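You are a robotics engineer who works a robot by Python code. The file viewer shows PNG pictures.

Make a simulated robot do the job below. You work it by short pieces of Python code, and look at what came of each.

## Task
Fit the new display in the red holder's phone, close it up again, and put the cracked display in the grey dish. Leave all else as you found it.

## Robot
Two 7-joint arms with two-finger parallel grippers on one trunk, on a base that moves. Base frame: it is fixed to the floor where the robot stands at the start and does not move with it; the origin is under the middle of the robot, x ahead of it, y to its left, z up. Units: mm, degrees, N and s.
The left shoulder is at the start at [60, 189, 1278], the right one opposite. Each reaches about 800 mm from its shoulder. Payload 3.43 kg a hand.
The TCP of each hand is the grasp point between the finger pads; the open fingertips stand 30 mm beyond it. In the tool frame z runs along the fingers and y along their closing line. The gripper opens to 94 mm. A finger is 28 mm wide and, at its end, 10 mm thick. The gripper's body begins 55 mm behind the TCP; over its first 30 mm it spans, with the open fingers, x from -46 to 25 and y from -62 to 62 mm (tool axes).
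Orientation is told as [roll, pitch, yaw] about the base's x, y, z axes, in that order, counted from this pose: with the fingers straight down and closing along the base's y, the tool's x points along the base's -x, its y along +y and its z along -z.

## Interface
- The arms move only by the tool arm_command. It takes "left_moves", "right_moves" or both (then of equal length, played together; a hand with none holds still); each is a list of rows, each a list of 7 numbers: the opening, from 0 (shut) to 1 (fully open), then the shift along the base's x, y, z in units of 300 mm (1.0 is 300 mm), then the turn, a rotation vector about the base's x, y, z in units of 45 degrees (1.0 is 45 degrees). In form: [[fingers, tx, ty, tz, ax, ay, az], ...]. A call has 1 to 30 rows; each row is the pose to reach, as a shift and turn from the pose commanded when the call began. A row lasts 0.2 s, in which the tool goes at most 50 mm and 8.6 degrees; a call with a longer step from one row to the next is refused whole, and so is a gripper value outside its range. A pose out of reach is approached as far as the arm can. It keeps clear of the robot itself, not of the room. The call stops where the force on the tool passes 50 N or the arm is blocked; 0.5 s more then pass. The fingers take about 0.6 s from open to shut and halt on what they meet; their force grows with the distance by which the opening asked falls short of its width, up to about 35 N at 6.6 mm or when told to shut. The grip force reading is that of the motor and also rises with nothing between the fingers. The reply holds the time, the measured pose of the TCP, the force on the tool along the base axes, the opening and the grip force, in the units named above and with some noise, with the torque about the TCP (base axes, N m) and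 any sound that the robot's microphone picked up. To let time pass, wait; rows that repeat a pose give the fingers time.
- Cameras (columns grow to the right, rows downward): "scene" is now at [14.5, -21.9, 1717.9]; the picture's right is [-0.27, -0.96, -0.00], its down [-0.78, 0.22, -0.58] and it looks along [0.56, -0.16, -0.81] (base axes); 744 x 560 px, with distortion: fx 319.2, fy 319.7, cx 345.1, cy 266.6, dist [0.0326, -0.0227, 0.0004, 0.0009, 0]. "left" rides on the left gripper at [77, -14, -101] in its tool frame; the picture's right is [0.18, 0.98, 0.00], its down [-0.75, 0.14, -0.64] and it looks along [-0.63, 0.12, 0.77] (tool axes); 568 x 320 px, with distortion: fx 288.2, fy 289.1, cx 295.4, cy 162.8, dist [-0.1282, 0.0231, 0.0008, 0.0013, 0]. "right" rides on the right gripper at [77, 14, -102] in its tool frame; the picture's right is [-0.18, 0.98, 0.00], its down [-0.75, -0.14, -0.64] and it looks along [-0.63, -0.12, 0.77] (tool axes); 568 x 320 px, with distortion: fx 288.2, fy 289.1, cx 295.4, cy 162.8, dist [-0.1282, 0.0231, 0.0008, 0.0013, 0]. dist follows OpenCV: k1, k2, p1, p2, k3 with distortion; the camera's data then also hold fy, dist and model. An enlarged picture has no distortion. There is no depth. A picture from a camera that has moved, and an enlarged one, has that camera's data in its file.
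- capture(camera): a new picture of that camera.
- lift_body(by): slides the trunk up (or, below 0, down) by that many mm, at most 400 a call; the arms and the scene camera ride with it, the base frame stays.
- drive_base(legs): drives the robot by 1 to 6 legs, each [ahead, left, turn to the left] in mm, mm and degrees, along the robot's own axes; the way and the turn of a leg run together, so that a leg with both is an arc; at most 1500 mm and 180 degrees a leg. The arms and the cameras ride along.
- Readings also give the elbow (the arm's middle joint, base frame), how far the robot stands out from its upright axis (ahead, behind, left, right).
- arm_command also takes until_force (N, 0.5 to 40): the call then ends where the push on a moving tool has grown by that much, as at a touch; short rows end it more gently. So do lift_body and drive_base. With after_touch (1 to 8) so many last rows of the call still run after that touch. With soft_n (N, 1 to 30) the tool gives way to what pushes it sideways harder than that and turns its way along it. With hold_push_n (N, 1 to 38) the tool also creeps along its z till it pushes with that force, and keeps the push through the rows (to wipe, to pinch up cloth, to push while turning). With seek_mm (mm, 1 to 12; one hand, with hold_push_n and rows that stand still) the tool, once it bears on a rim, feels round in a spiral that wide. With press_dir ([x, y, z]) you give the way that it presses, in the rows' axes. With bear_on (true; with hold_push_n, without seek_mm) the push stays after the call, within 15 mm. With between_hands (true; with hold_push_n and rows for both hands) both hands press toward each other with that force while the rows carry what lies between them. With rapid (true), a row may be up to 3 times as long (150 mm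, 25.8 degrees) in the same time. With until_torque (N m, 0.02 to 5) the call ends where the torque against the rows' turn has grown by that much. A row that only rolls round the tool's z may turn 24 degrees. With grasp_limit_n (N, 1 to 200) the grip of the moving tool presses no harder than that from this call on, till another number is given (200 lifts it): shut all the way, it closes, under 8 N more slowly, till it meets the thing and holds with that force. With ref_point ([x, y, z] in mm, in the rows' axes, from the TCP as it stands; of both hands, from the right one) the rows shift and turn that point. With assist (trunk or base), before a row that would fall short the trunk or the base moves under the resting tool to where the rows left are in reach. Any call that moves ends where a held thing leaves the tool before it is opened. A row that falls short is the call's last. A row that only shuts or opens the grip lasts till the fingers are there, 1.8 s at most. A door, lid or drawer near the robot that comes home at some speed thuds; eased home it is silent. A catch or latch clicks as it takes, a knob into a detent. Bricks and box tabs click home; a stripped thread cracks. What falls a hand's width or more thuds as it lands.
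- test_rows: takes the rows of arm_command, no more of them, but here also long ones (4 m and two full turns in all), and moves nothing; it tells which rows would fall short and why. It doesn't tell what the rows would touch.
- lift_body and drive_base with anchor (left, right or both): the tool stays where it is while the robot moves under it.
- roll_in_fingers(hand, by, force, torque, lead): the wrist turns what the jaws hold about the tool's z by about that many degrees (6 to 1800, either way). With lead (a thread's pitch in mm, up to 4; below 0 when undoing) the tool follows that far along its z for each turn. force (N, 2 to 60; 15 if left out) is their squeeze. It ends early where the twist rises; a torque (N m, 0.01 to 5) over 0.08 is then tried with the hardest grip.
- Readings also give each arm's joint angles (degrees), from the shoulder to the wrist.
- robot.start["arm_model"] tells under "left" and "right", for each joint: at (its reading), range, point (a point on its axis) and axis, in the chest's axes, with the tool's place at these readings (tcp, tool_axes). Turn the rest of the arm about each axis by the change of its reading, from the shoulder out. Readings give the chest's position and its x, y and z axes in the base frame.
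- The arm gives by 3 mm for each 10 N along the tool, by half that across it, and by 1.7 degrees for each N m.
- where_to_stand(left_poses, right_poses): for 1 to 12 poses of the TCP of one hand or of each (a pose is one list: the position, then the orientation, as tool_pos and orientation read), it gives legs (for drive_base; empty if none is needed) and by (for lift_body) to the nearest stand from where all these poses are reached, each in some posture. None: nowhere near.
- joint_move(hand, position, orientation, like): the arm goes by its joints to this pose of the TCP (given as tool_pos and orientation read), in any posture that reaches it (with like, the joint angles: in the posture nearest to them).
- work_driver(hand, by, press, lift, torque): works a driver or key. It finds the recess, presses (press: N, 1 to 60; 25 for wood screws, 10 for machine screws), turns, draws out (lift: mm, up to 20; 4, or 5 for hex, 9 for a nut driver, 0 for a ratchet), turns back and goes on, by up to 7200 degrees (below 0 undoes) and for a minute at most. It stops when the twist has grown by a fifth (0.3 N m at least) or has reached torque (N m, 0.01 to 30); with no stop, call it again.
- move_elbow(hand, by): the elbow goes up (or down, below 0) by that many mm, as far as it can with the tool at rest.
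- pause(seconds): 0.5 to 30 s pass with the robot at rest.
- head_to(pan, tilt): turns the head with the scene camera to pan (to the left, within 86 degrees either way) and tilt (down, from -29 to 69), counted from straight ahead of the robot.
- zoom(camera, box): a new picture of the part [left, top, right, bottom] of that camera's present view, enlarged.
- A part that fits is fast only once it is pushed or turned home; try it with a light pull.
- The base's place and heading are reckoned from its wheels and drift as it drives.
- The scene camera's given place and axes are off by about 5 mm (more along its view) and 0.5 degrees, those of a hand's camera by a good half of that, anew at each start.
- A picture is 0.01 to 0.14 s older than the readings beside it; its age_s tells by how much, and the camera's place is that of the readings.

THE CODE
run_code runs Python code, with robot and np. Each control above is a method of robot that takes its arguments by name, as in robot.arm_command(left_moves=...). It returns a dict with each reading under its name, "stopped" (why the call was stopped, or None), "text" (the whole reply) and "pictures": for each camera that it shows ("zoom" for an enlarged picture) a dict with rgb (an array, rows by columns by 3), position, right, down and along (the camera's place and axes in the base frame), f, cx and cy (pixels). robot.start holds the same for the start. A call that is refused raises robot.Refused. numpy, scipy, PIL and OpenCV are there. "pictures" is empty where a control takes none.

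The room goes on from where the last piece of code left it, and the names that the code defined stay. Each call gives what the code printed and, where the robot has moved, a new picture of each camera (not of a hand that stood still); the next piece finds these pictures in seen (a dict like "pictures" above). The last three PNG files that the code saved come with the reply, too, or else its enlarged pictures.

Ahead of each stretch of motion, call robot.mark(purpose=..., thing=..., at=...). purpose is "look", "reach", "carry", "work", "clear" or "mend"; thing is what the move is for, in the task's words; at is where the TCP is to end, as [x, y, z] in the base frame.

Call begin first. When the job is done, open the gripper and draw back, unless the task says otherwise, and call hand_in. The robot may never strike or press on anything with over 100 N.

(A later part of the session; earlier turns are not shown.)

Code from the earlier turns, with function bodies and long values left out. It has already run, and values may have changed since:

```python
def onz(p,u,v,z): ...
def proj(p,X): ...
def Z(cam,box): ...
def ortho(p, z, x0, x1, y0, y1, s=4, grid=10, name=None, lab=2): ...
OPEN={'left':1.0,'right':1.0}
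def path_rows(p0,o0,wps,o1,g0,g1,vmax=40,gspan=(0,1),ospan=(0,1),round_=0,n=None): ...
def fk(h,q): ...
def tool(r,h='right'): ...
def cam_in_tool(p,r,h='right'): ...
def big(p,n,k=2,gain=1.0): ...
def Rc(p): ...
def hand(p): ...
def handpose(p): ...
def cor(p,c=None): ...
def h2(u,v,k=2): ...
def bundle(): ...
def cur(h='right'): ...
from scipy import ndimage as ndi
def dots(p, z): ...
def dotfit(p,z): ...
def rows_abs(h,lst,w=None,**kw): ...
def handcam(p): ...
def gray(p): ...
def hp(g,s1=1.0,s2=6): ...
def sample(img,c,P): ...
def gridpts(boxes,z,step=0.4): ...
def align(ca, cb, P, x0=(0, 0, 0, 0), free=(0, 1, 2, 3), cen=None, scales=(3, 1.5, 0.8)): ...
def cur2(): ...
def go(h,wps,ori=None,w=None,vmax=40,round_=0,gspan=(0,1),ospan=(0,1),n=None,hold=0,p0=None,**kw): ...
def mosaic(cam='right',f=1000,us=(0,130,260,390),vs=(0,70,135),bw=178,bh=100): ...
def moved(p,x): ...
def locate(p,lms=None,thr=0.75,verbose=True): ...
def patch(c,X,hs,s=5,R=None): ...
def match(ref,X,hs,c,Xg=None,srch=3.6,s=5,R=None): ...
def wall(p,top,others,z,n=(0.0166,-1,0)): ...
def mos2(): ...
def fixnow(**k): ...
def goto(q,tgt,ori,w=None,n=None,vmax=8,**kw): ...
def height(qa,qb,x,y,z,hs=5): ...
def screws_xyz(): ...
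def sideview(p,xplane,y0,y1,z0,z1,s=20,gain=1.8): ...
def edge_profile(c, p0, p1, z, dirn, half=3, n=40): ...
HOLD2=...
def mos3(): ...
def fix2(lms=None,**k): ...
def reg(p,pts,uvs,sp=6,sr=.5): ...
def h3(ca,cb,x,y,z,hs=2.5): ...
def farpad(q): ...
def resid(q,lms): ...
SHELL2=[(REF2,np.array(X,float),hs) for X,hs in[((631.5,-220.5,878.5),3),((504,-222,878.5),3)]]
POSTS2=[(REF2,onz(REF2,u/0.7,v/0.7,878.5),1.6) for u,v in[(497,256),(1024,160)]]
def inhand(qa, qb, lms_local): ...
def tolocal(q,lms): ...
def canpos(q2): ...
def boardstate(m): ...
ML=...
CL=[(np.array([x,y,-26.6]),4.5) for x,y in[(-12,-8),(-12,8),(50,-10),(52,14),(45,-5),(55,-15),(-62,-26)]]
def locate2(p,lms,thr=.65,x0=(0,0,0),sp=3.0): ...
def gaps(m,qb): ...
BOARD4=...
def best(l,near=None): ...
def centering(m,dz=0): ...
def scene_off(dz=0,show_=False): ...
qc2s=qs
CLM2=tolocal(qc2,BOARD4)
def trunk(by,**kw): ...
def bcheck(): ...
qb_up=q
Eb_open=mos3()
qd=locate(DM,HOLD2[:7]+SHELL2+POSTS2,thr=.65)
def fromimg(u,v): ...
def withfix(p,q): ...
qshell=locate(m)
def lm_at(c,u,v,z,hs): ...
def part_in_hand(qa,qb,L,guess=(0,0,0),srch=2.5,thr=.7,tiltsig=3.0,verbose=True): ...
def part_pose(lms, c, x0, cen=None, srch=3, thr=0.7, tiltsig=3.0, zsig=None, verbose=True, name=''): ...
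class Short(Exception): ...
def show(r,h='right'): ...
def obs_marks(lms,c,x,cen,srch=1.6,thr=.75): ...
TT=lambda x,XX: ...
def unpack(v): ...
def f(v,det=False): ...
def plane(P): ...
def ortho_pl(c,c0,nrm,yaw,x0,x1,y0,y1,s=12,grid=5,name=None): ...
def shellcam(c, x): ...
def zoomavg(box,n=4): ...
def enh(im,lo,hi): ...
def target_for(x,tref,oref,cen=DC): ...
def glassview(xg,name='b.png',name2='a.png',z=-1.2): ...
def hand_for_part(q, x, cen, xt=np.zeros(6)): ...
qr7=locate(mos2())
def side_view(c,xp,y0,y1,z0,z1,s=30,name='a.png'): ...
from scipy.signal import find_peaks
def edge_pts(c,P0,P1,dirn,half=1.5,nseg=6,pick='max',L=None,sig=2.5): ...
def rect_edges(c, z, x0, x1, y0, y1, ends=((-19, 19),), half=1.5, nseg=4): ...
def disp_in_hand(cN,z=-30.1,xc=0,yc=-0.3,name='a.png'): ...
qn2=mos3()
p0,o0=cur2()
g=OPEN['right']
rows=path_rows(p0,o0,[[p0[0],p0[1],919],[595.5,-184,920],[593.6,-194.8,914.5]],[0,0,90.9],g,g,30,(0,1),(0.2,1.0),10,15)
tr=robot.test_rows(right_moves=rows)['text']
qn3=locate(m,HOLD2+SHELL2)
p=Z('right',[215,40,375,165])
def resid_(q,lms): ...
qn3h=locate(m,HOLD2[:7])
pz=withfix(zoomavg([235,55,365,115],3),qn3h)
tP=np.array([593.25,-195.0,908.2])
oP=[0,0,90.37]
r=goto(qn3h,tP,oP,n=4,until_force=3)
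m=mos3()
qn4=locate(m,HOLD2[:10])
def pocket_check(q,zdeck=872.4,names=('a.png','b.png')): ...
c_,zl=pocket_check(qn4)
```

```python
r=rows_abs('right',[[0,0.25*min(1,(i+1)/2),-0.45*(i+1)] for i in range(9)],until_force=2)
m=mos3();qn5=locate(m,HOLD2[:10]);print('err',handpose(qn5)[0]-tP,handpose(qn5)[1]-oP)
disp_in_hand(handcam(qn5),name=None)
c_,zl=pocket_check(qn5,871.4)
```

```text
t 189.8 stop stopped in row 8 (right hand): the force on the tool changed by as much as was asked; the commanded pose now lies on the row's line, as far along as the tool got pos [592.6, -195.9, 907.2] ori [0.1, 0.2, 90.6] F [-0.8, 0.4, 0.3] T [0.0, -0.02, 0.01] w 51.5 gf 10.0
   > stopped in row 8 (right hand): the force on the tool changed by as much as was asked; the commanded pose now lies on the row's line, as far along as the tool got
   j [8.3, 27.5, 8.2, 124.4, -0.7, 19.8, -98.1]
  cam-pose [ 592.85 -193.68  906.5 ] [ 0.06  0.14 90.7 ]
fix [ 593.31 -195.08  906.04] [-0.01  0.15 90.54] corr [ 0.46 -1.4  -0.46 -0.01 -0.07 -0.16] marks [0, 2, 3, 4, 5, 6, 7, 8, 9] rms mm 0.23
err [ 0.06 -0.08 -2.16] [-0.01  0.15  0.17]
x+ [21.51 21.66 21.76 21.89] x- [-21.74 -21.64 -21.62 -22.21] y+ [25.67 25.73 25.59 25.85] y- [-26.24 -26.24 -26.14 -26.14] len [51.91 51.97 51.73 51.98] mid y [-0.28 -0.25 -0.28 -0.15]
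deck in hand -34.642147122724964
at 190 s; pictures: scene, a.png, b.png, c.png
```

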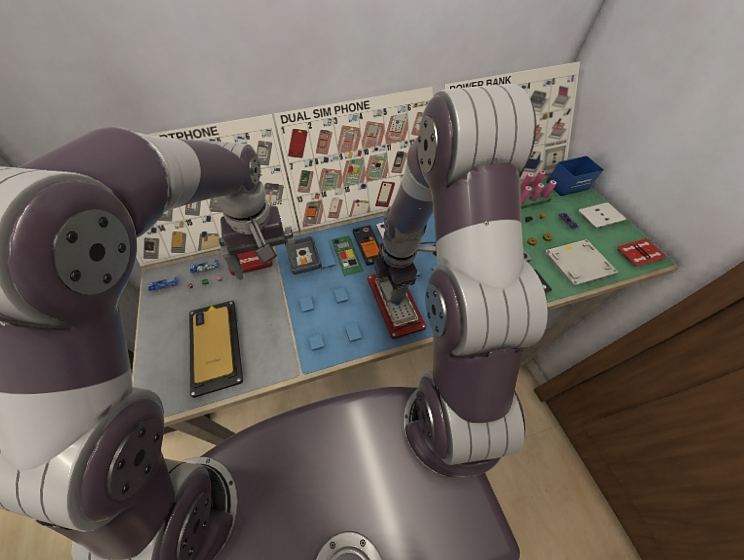

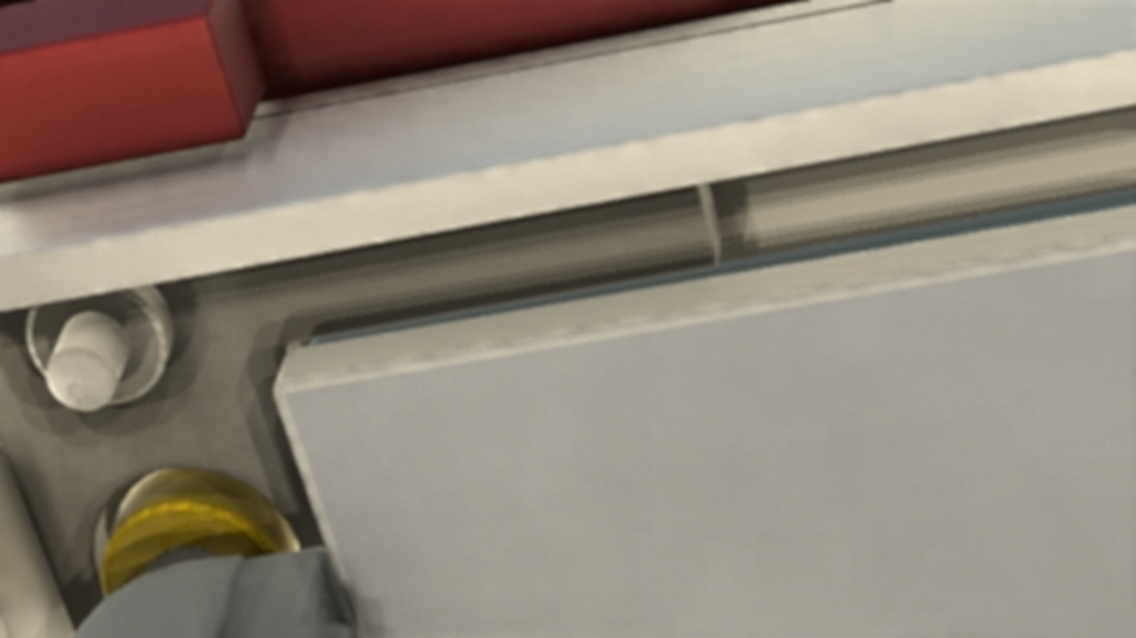

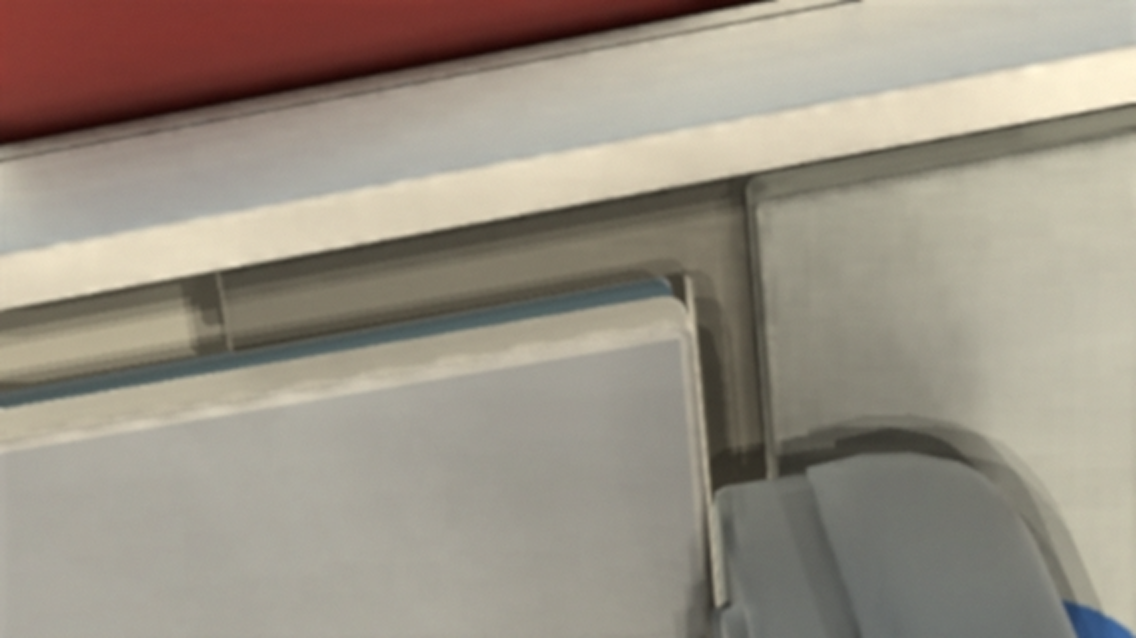

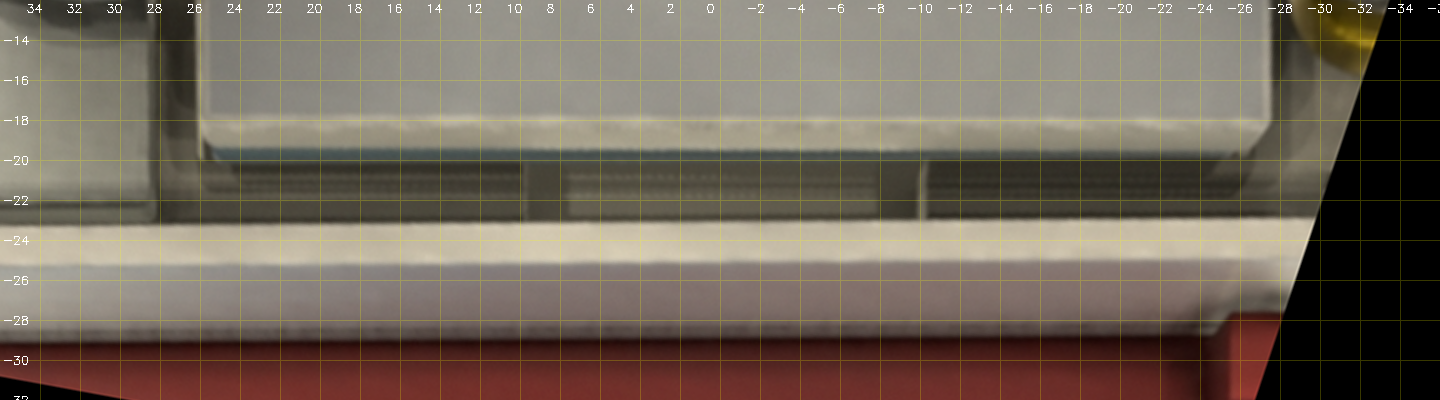

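```python
def prof(c,P0,P1,dirn,half,sig=2.0,rel=.12):
    P0,P1,dirn=[np.array(v,float) for v in(P0,P1,dirn)];ts=np.arange(-half,half+1e-6,0.03)
    Ln=P0+(P1-P0)*np.linspace(0,1,60)[:,None];P=Ln[:,None,:]+ts[None,:,None]*dirn;uv=proj(c,P.reshape(-1,3))
    pr=np.stack([ndi.map_coordinates(c['rgb'][...,j].astype(float),[uv[:,1],uv[:,0]],order=1).reshape(60,-1).mean(0) for j in range(3)],1)
    gs=ndi.gaussian_filter1d(pr,sig,axis=0,order=1);g=np.linalg.norm(gs,axis=1);pk,_=find_peaks(g,height=g.max()*rel)
    ax=np.argmax(np.abs(dirn));return [(round(float(Ln.mean(0)[ax]+ts[i]*dirn[ax]),2),round(float(g[i]*np.sign(gs[i].sum())),1)) for i in pk]
# yaw-0 reference: rim, pocket and old display widths
ca=handcam(qshell);cb=handcam(qr7)
for x_ in(-22,30):
    print('yaw0 x',x_,'rim L',prof(cb,[x_-3,27.6,-27.3],[x_+3,27.6,-27.3],[0,1,0],2.2),'R',prof(cb,[x_-3,-28.2,-27.3],[x_+3,-28.2,-27.3],[0,1,0],2.2))
for x_ in(-12,28):
    print('pocket x',x_,'L',prof(cb,[x_-3,20.9,-32.8],[x_+3,20.9,-32.8],[0,1,0],1.5),'R',prof(cb,[x_-3,-21.3,-32.8],[x_+3,-21.3,-32.8],[0,1,0],1.5))
    print('old disp x',x_,'L',prof(ca,[x_-3,20.6,-31.45],[x_+3,20.6,-31.45],[0,1,0],1.5),'R',prof(ca,[x_-3,-21.1,-31.45],[x_+3,-21.1,-31.45],[0,1,0],1.5))
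pt=handcam(withfix(zoomavg([240,55,360,115],4),qn5));pb=handcam(withfix(zoomavg([240,130,360,185],4),qn5))
for y_ in(-18,0,18):
    print('y',y_,'rim R',prof(pt,[-27.3,y_-4,-28],[-27.3,y_+4,-28],[1,0,0],2.5),'rim L',prof(pb,[29,y_-4,-28],[29,y_+4,-28],[1,0,0],2.8))
    print('    disp R',prof(pt,[-20.9,y_-4,-30],[-20.9,y_+4,-30],[1,0,0],2.0),'L',prof(pb,[21.6,y_-4,-30],[21.6,y_+4,-30],[1,0,0],1.5))
pb2=dict(pb);pb2['rgb']=np.clip(pb['rgb']*1.6,0,255).astype(np.uint8);ortho(pb2,-28,12,36,-30,30,s=20,grid=2,lab=1,name='a.png');print(pt['position'])
```

```text
yaw0 x -22 rim L [(26.42, 3.8), (28.58, -8.2)] R [(-29.14, 7.2), (-27.07, -2.4), (-26.17, -1.3)]
yaw0 x 30 rim L [(26.75, 4.1), (28.91, -5.8)] R [(-29.26, 6.1), (-27.19, -3.1), (-26.2, -1.2)]
pocket x -12 L [(20.87, 1.8), (21.98, -0.6), (22.25, -0.6)] R [(-22.68, 0.2), (-21.87, 0.3), (-21.12, -1.6), (-20.13, 0.9)]
old disp x -12 L [(19.94, 0.6), (20.51, -4.2), (21.17, 0.6)] R [(-21.52, -1.3), (-21.01, 3.9), (-19.87, -1.2)]
pocket x 28 L [(21.2, 1.7), (22.28, -0.8)] R [(-22.71, 0.3), (-21.3, -1.3), (-20.25, 1.6)]
old disp x 28 L [(20.06, 1.3), (20.69, -5.4), (21.26, 1.3)] R [(-21.64, -0.5), (-21.04, 3.5), (-20.41, -0.5)]
y -18 rim R [(-27.73, 4.3), (-25.81, -16.2), (-25.48, 2.3)] rim L [(28.57, 4.6), (30.52, -10.4)]
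    disp R [(-22.78, -1.5), (-22.03, 3.9), (-21.64, 6.1), (-21.16, 0.9), (-20.59, 1.5), (-20.35, 1.6), (-20.05, -2.1)] L [(20.97, 1.7), (21.42, -9.5)]
y 0 rim R [(-27.85, 6.2), (-25.93, -13.6), (-25.6, 3.0), (-24.91, 2.0)] rim L [(28.57, 4.2), (30.43, -10.6)]
    disp R [(-22.78, -4.0), (-22.18, 1.6), (-21.61, 9.3), (-20.29, 1.3), (-19.96, -2.3)] L [(21.18, 1.9), (21.63, -11.2)]
y 18 rim R [(-27.94, 4.7), (-26.02, -14.6), (-25.69, 1.9), (-24.94, 2.0)] rim L [(28.42, 5.8), (30.34, -11.4)]
    disp R [(-22.69, -2.9), (-22.24, 3.7), (-21.52, 6.2), (-20.56, 2.0), (-19.9, -2.5)] L [(21.36, 2.4), (21.81, -11.7)]
[-80.95  12.72 100.59]
at 190 s; pictures: a.png
```

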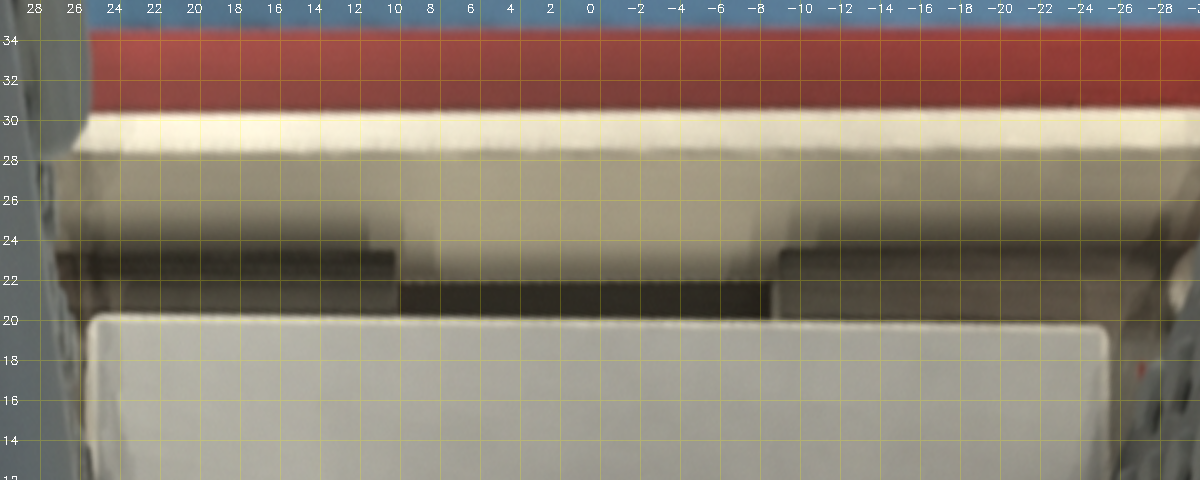

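```python
r=rows_abs('right',[[0,0.3,0.25],[0,0.55,0.2]])
m=mos3();qn6=locate(m,HOLD2[:10]);print('moved',handpose(qn6)[0]-handpose(qn5)[0],handpose(qn6)[1]-handpose(qn5)[1])
pt2=handcam(withfix(zoomavg([240,55,360,115],4),qn6));pb2=handcam(withfix(zoomavg([240,130,360,185],4),qn6))
for y_ in(-18,0,18):
    print('y',y_,'rim R',prof(pt2,[-27.6,y_-4,-28],[-27.6,y_+4,-28],[1,0,0],2.5),'rim L',prof(pb2,[28.7,y_-4,-28],[28.7,y_+4,-28],[1,0,0],2.8))
    print('    disp R',prof(pt2,[-21.4,y_-4,-30],[-21.4,y_+4,-30],[1,0,0],2.0))
for nm,c_ in(('before',pt),('now',pt2)): print(nm,'keypad edge',prof(c_,[-21,28.3,-32.5],[-16,28.3,-32.5],[0,1,0],1.5),'notch',prof(c_,[-23,9.5,-33.4],[-21.3,9.5,-33.4],[0,1,0],1.2),prof(c_,[-23,-10,-33.4],[-21.3,-10,-33.4],[0,1,0],1.2))
c_,zl=pocket_check(qn6,872.6)
```

```text
t 190.2 stop None pos [593.1, -194.1, 908.2] ori [0.1, 0.2, 90.6] F [0.1, 0.2, -0.3] T [0.01, 0.0, 0.01] w 51.5 gf 9.9
   j [8.2, 27.5, 8.2, 124.4, -0.7, 19.8, -97.9]
  cam-pose [ 592.46 -193.96  908.05] [ 0.05  0.18 90.63]
fix [ 593.46 -194.4   906.13] [ 0.01  0.17 90.54] corr [ 1.01 -0.43 -1.93  0.   -0.04 -0.09] marks [0, 2, 3, 4, 5, 6, 7, 8, 9] rms mm 0.21
moved [0.16 0.69 0.08] [ 0.02  0.02 -0.  ]
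y -18 rim R [(-28.42, 4.6), (-26.5, -16.0), (-26.17, 2.2)] rim L [(27.85, 4.2), (29.8, -10.2)]
    disp R [(-23.31, -1.7), (-22.92, -1.6), (-22.68, 2.9), (-22.44, -0.7), (-22.23, 1.3), (-21.66, 4.4), (-21.24, 0.8), (-21.06, 0.8), (-20.61, 1.9), (-20.37, 1.7), (-20.04, -2.2)]
y 0 rim R [(-28.54, 5.8), (-26.62, -14.0), (-26.29, 2.7), (-25.54, 2.8)] rim L [(27.82, 4.3), (29.68, -10.5)]
    disp R [(-23.28, -2.7), (-22.74, -2.7), (-22.35, 1.2), (-21.6, 7.5), (-20.28, 1.2), (-19.98, -2.2)]
y 18 rim R [(-28.63, 4.3), (-26.74, -14.3), (-26.41, 1.7), (-25.66, 1.9)] rim L [(27.7, 5.5), (29.59, -11.4)]
    disp R [(-23.22, -2.0), (-22.92, 1.0), (-22.74, -1.0), (-22.5, 1.1), (-21.54, 4.8), (-20.55, 2.5), (-19.92, -2.4)]
before keypad edge [(27.31, 2.0), (27.79, -1.0), (28.33, 5.8)] notch [(9.62, 2.9), (9.89, -1.8)] [(-10.12, 4.5), (-9.7, -4.5)]
now keypad edge [(27.31, 1.9), (27.94, -1.6), (28.48, 5.2), (28.96, 0.7)] notch [(8.36, -1.1), (8.87, -0.3), (9.11, 0.2), (9.53, -0.9), (9.83, 1.4), (10.1, -0.4), (10.52, 0.4)] [(-10.0, 1.1), (-9.64, -2.1)]
deck in hand -33.52529385993603
at 190 s; pictures: scene, a.png, b.png, c.png
```

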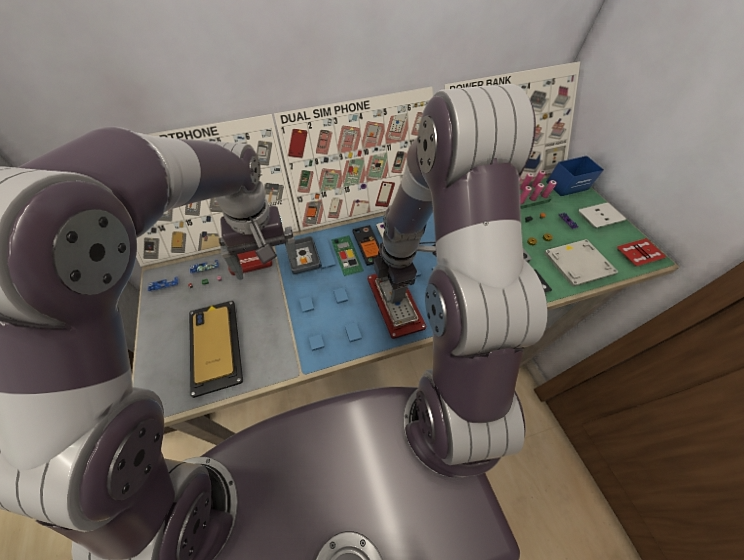

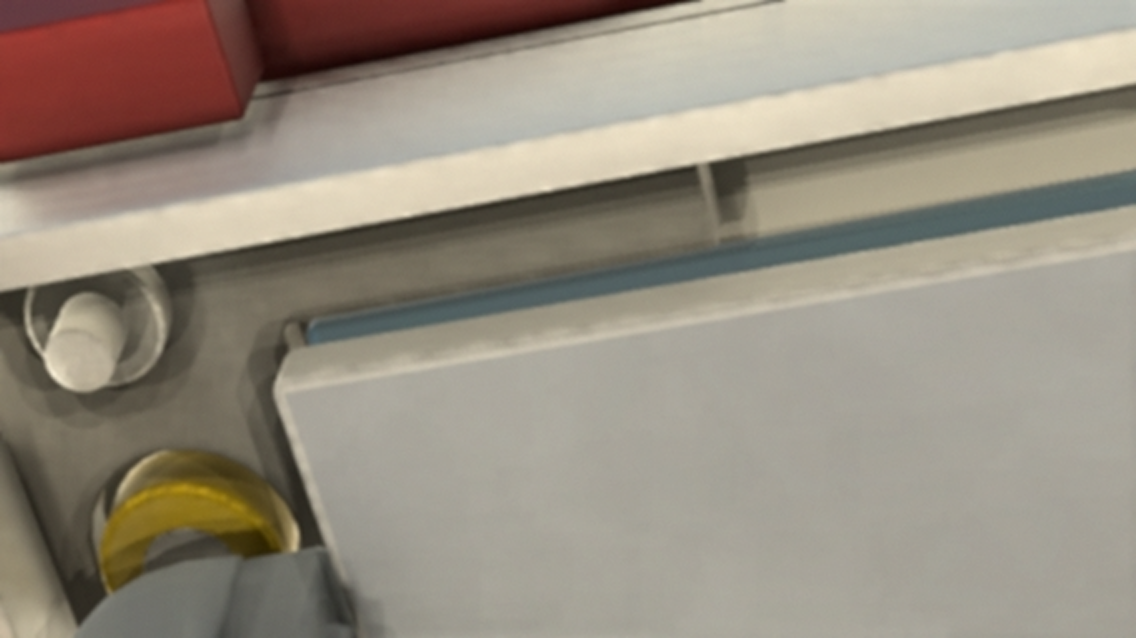

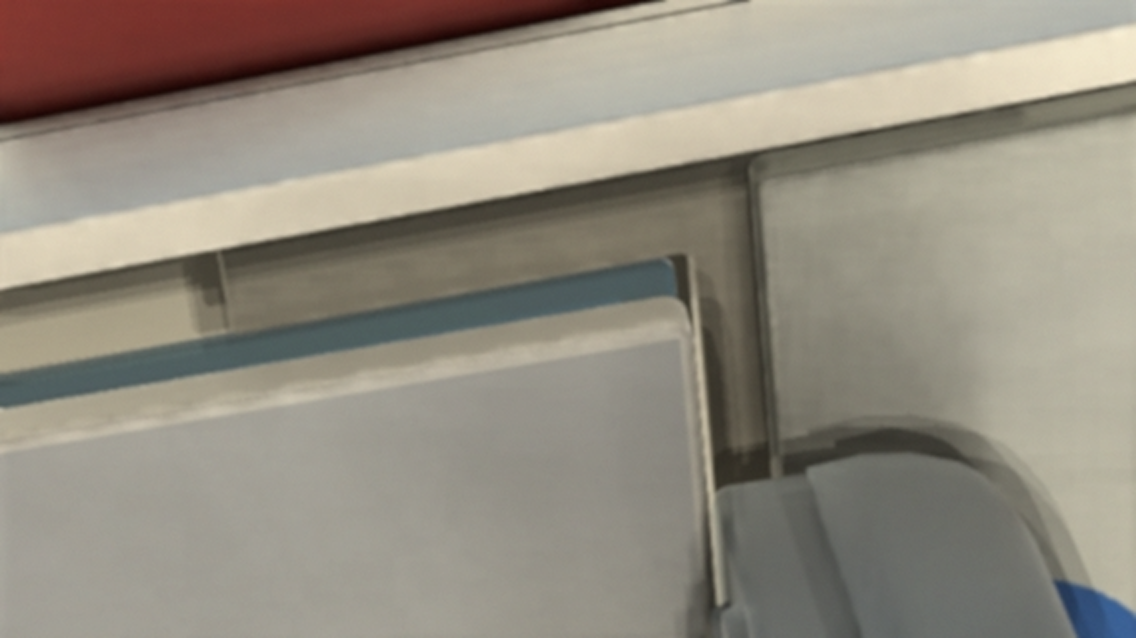

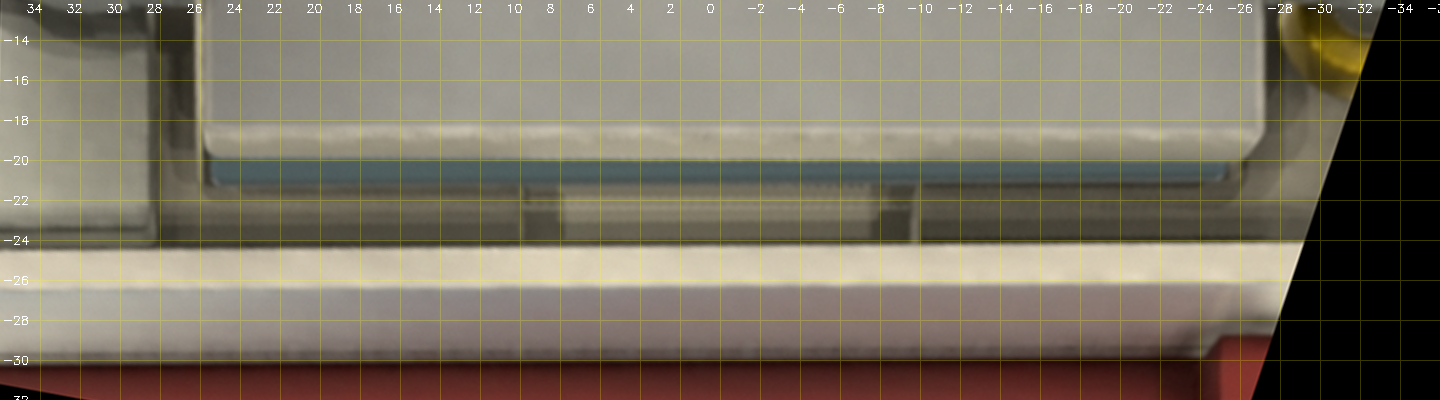

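```python
rows=[[w/94,-0.08/300,-0.12/300,0,0,0,0] for w in (49.4,53.2,53.2,53.2)]
r=robot.arm_command(right_moves=rows);OPEN['right']=53.2/94;show(r)
m=mos3();qn7=locate(m,HOLD2[:10]);print('moved',handpose(qn7)[0]-handpose(qn6)[0])
c_,zl=pocket_check(qn7,872.6)
p=Z('right',[215,50,375,175]); big(p,'c.png',2.5,1.4)
```

```text
t 191.1 stop None pos [592.8, -194.5, 908.3] ori [0.3, 0.1, 90.6] F [1.3, 0.6, 0.1] T [0.01, 0.01, -0.01] w 53.2 gf 0.2
   j [8.3, 27.6, 8.2, 124.3, -0.6, 20.1, -98.2]
fix [ 593.26 -194.79  906.38] [ 0.26  0.07 90.57] corr [ 1.4  -0.48 -0.36 -0.01 -0.1  -0.24] marks [0, 2, 3, 4, 5, 6, 7, 8, 9] rms mm 0.21
moved [-0.2  -0.4   0.25]
deck in hand -33.77772411763351
at 191 s; pictures: scene, a.png, b.png, c.png
```

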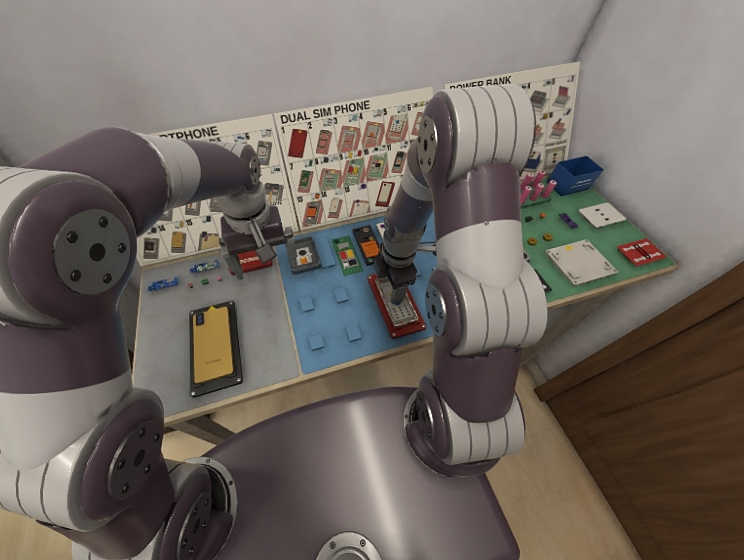

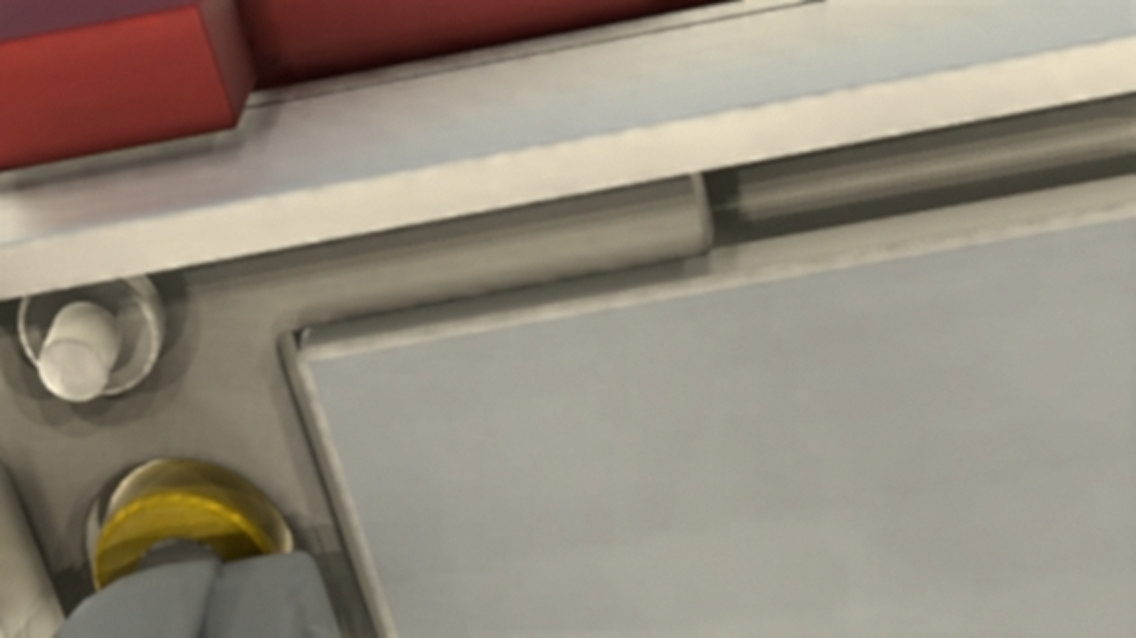

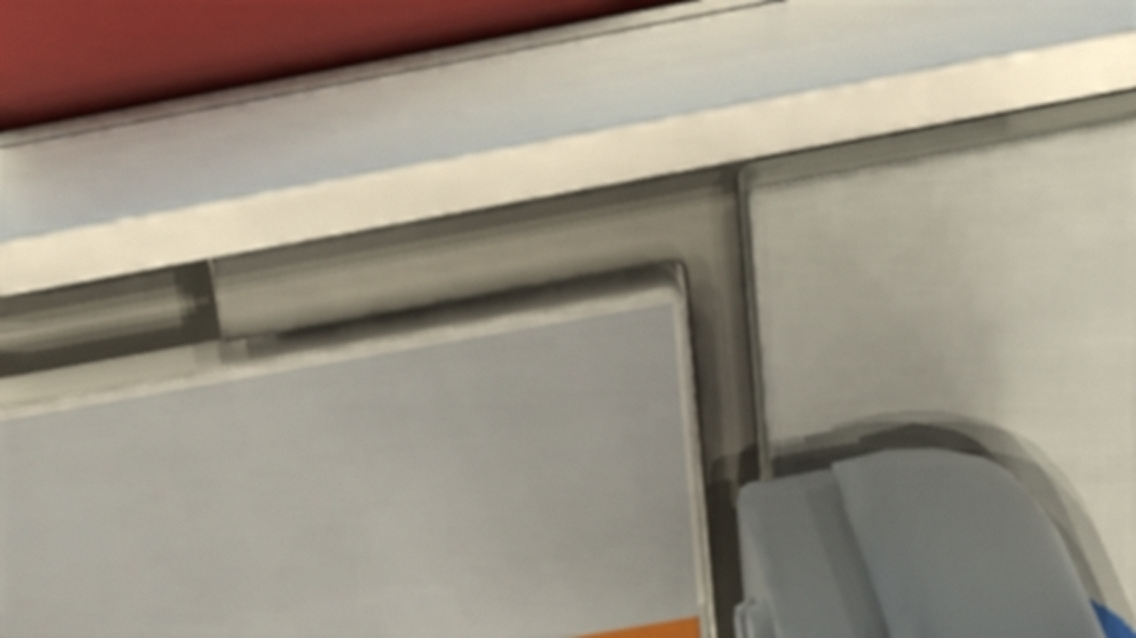

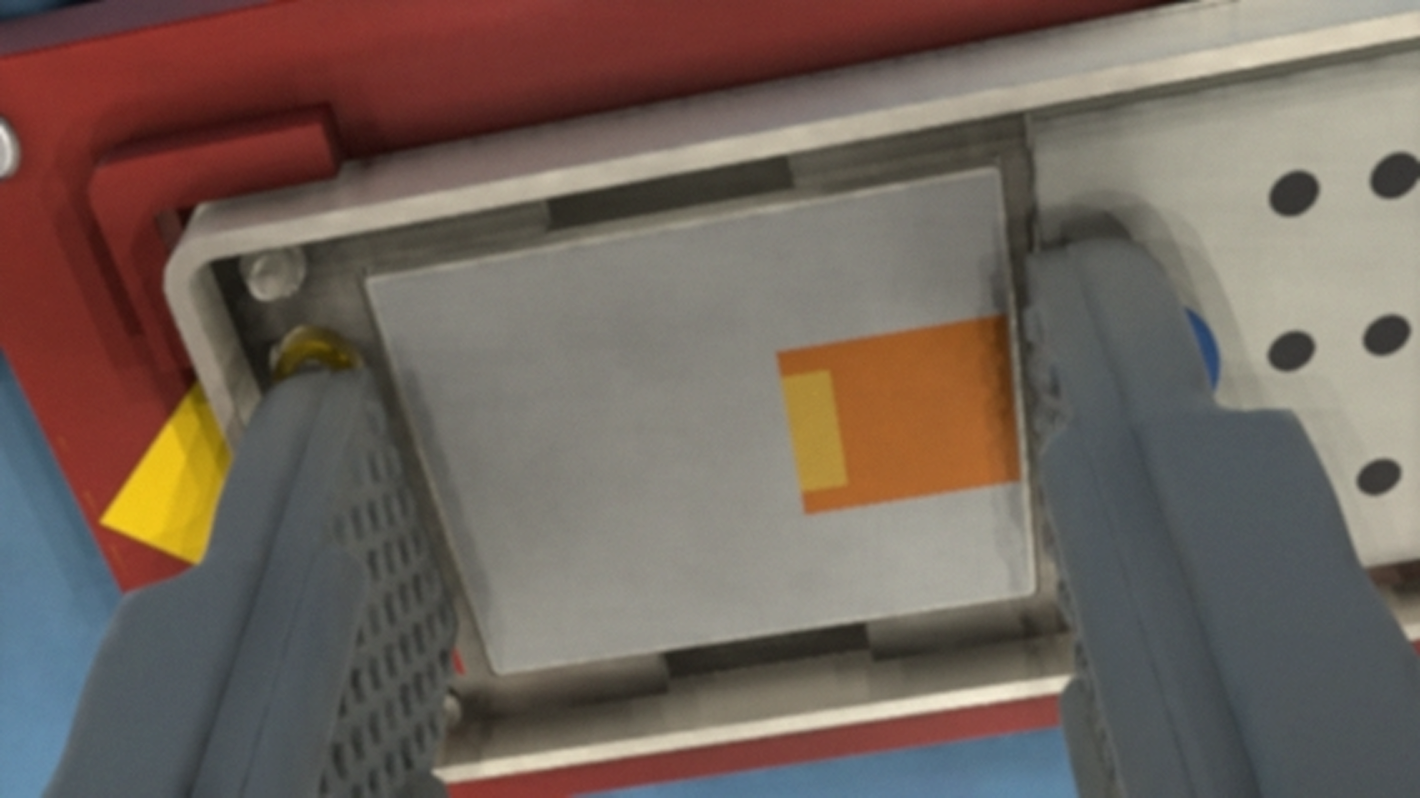

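```python
robot.mark(purpose='work',thing='new display (press home)',at=[593.4,-194.6,905.8])
rows=[[w/94,0,0,z/300,0,0,0] for w,z in ((53.2,1.3),(53.2,2.2),(36,2.4),(24,2.4),(24,1.8))]
r=robot.arm_command(right_moves=rows);OPEN['right']=24/94;show(r)
r=rows_abs('right',[[0,0,-0.8*(i+1)] for i in range(9)],until_force=10)
m=mos3();qn8=locate(m,HOLD2[:10])
p=Z('right',[215,50,375,175]); big(p,'c.png',2.5,1.4)
```

```text
t 192.7 stop None pos [593.0, -195.7, 908.6] ori [0.1, 0.1, 90.8] F [-0.2, 0.5, -0.2] T [-0.02, 0.02, 0.01] w 24.1 gf 0.0
   j [8.3, 27.2, 8.2, 124.5, -0.5, 20.1, -98.3]
t 195.1 stop stopped in row 9 (right hand): the force on the tool changed by as much as was asked; the commanded pose now lies on the row's line, as far along as the tool got pos [592.3, -194.6, 907.8] ori [0.1, 0.1, 90.8] F [-0.5, 0.1, 1.3] T [0.0, -0.02, -0.01] w 24.2 gf 0.3
   > stopped in row 9 (right hand): the force on the tool changed by as much as was asked; the commanded pose now lies on the row's line, as far along as the tool got
   j [8.3, 27.4, 8.4, 124.4, -0.5, 19.8, -98.3]
  cam-pose [ 592.25 -194.37  907.66] [ 0.16  0.08 90.71]
fix [ 593.19 -194.62  906.2 ] [ 0.07  0.07 90.59] corr [ 0.93 -0.25 -1.46  0.01 -0.09 -0.12] marks [0, 2, 3, 4, 5, 6, 7, 8, 9] rms mm 0.21
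at 195 s; pictures: scene, right, c.png
```

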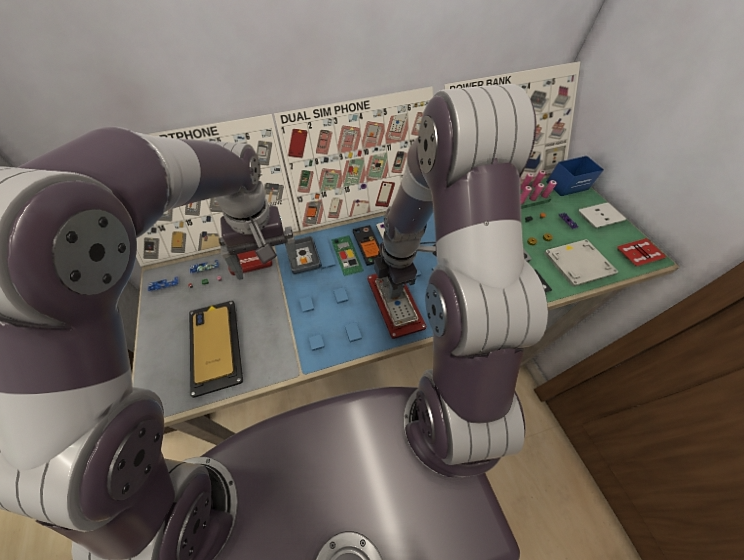

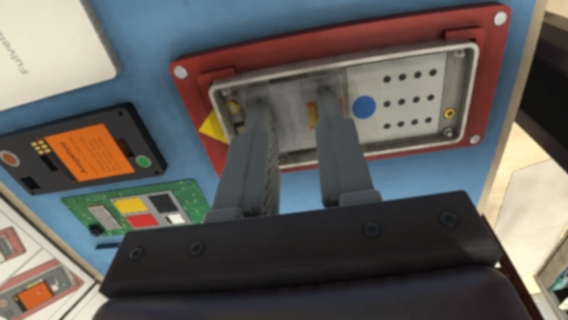

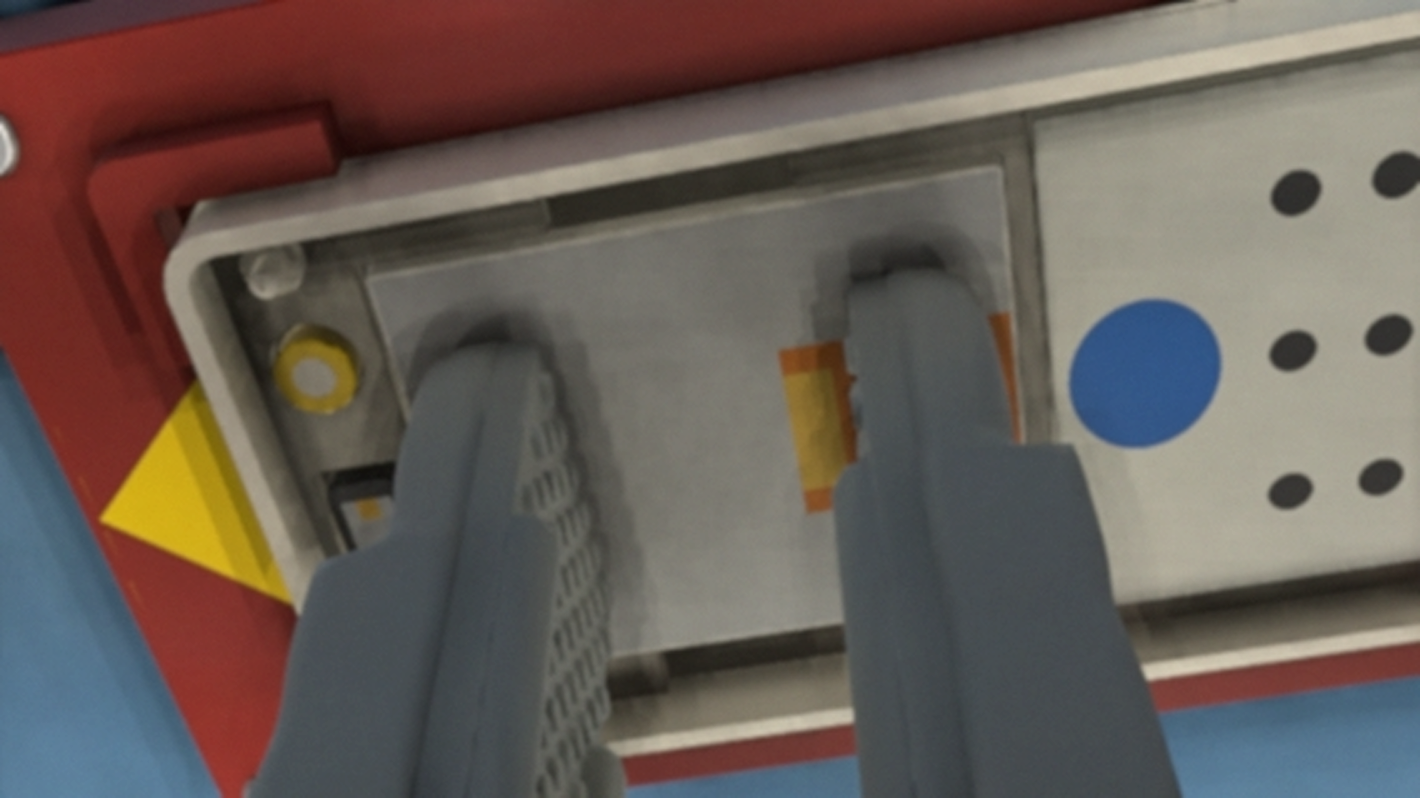

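```python
print('Eb_open',handpose(Eb_open),Eb_open.get('w'))
for nm in ('qc2','qc2s','qb_up','qmid','qmid_up','Emid','Emid_open','Dref','D1b','Ecov','Ecov_open'):
    q=globals()[nm];print(nm,handpose(q),q.get('w'))
print('CLM2',[(np.round(X,1).tolist(),hs) for X,hs in CLM2])
print('BOARD4',[(np.round(X,1).tolist(),hs) for _,X,hs in BOARD4])
print('ML',[(np.round(X,1).tolist(),hs) for X,hs in ML]);print('CL',[(np.round(X,1).tolist(),hs) for X,hs in CL])
big(Eb_open,'a.png',0.8,1.2);big(qc2s,'b.png',0.8,1.2);big(qb_up,'c.png',0.8,1.2)
```

```text
Eb_open (array([ 768.17, -121.97,  893.52]), array([-0.14,  0.01,  0.8 ])) 35.6
qc2 (array([ 596.6 , -194.3 ,  908.65]), array([ 0.08, -0.01,  0.91])) 29.7
qc2s (array([ 597.57, -194.19,  908.67]), array([ 0.15, -0.04,  0.72])) 29.7
qb_up (array([ 597.57, -194.38,  918.25]), array([ 0.18, -0.1 ,  0.71])) 29.7
qmid (array([ 567.62, -194.7 ,  912.61]), array([0.04, 0.15, 0.83])) 52.6
qmid_up (array([ 567.78, -194.87,  929.62]), array([ 0.14, -0.11,  0.9 ])) 52.6
Emid (array([ 752.27, -188.44,  896.2 ]), array([-0.32,  0.21,  0.99])) None
Emid_open (array([ 752.43, -188.77,  896.04]), array([-0.25,  0.24,  1.03])) 57.4
Dref (array([ 570.29, -195.13,  911.46]), array([0.09, 0.16, 0.75])) None
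D1b (array([ 570.98, -194.04,  924.5 ]), array([-0.  ,  0.  ,  0.79])) None
Ecov (array([ 754.13, -262.56,  891.55]), array([0.06, 0.03, 0.76])) None
Ecov_open (array([ 754.39, -262.16,  891.44]), array([0.08, 0.1 , 0.73])) None
CLM2 [([-16.9, -16.5, -31.6], 3.5), ([-41.9, -16.1, -31.6], 4), ([-41.6, -0.1, -31.6], 4), ([-48.6, 3.0, -31.6], 4), ([-41.3, 16.9, -31.7], 4), ([-17.6, 2.5, -31.6], 3.5), ([-16.3, 17.5, -31.7], 3.5), ([-27.0, -22.1, -32.6], 2), ([-29.3, 21.7, -32.6], 2), ([-48.9, -16.0, -31.6], 3.5), ([22.4, -2.1, -32.6], 4), ([-10.5, 8.4, -32.6], 2.5), ([-13.1, 2.5, -32.6], 2)]
BOARD4 [([580.0, -211.0, 877.0], 3.5), ([555.0, -211.0, 877.0], 4), ([555.0, -195.0, 877.0], 4), ([548.0, -192.0, 877.0], 4), ([555.0, -178.0, 877.0], 4), ([579.0, -192.0, 877.0], 3.5), ([580.0, -177.0, 877.0], 3.5), ([570.0, -216.8, 876.0], 2), ([567.0, -173.0, 876.0], 2), ([548.0, -211.0, 877.0], 3.5), ([619.0, -196.0, 876.0], 4), ([586.0, -186.0, 876.0], 2.5), ([583.5, -192.0, 876.0], 2)]
ML [([20.0, -13.0, -28.4], 4.5), ([-4.0, 0.0, -28.4], 4.5), ([-4.0, 10.0, -28.4], 4.5), ([-4.0, -10.0, -28.4], 4.5), ([52.0, -9.0, -28.4], 4.5), ([-40.0, -17.0, -28.4], 4.5), ([-40.0, 17.0, -28.4], 4.5), ([-54.0, 12.0, -28.4], 4.5), ([-25.0, 0.0, -28.4], 4.5), ([16.0, 18.0, -28.4], 4.5)]
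CL [([-12.0, -8.0, -26.6], 4.5), ([-12.0, 8.0, -26.6], 4.5), ([50.0, -10.0, -26.6], 4.5), ([52.0, 14.0, -26.6], 4.5), ([45.0, -5.0, -26.6], 4.5), ([55.0, -15.0, -26.6], 4.5), ([-62.0, -26.0, -26.6], 4.5)]
at 195 s; pictures: a.png, b.png, c.png
```

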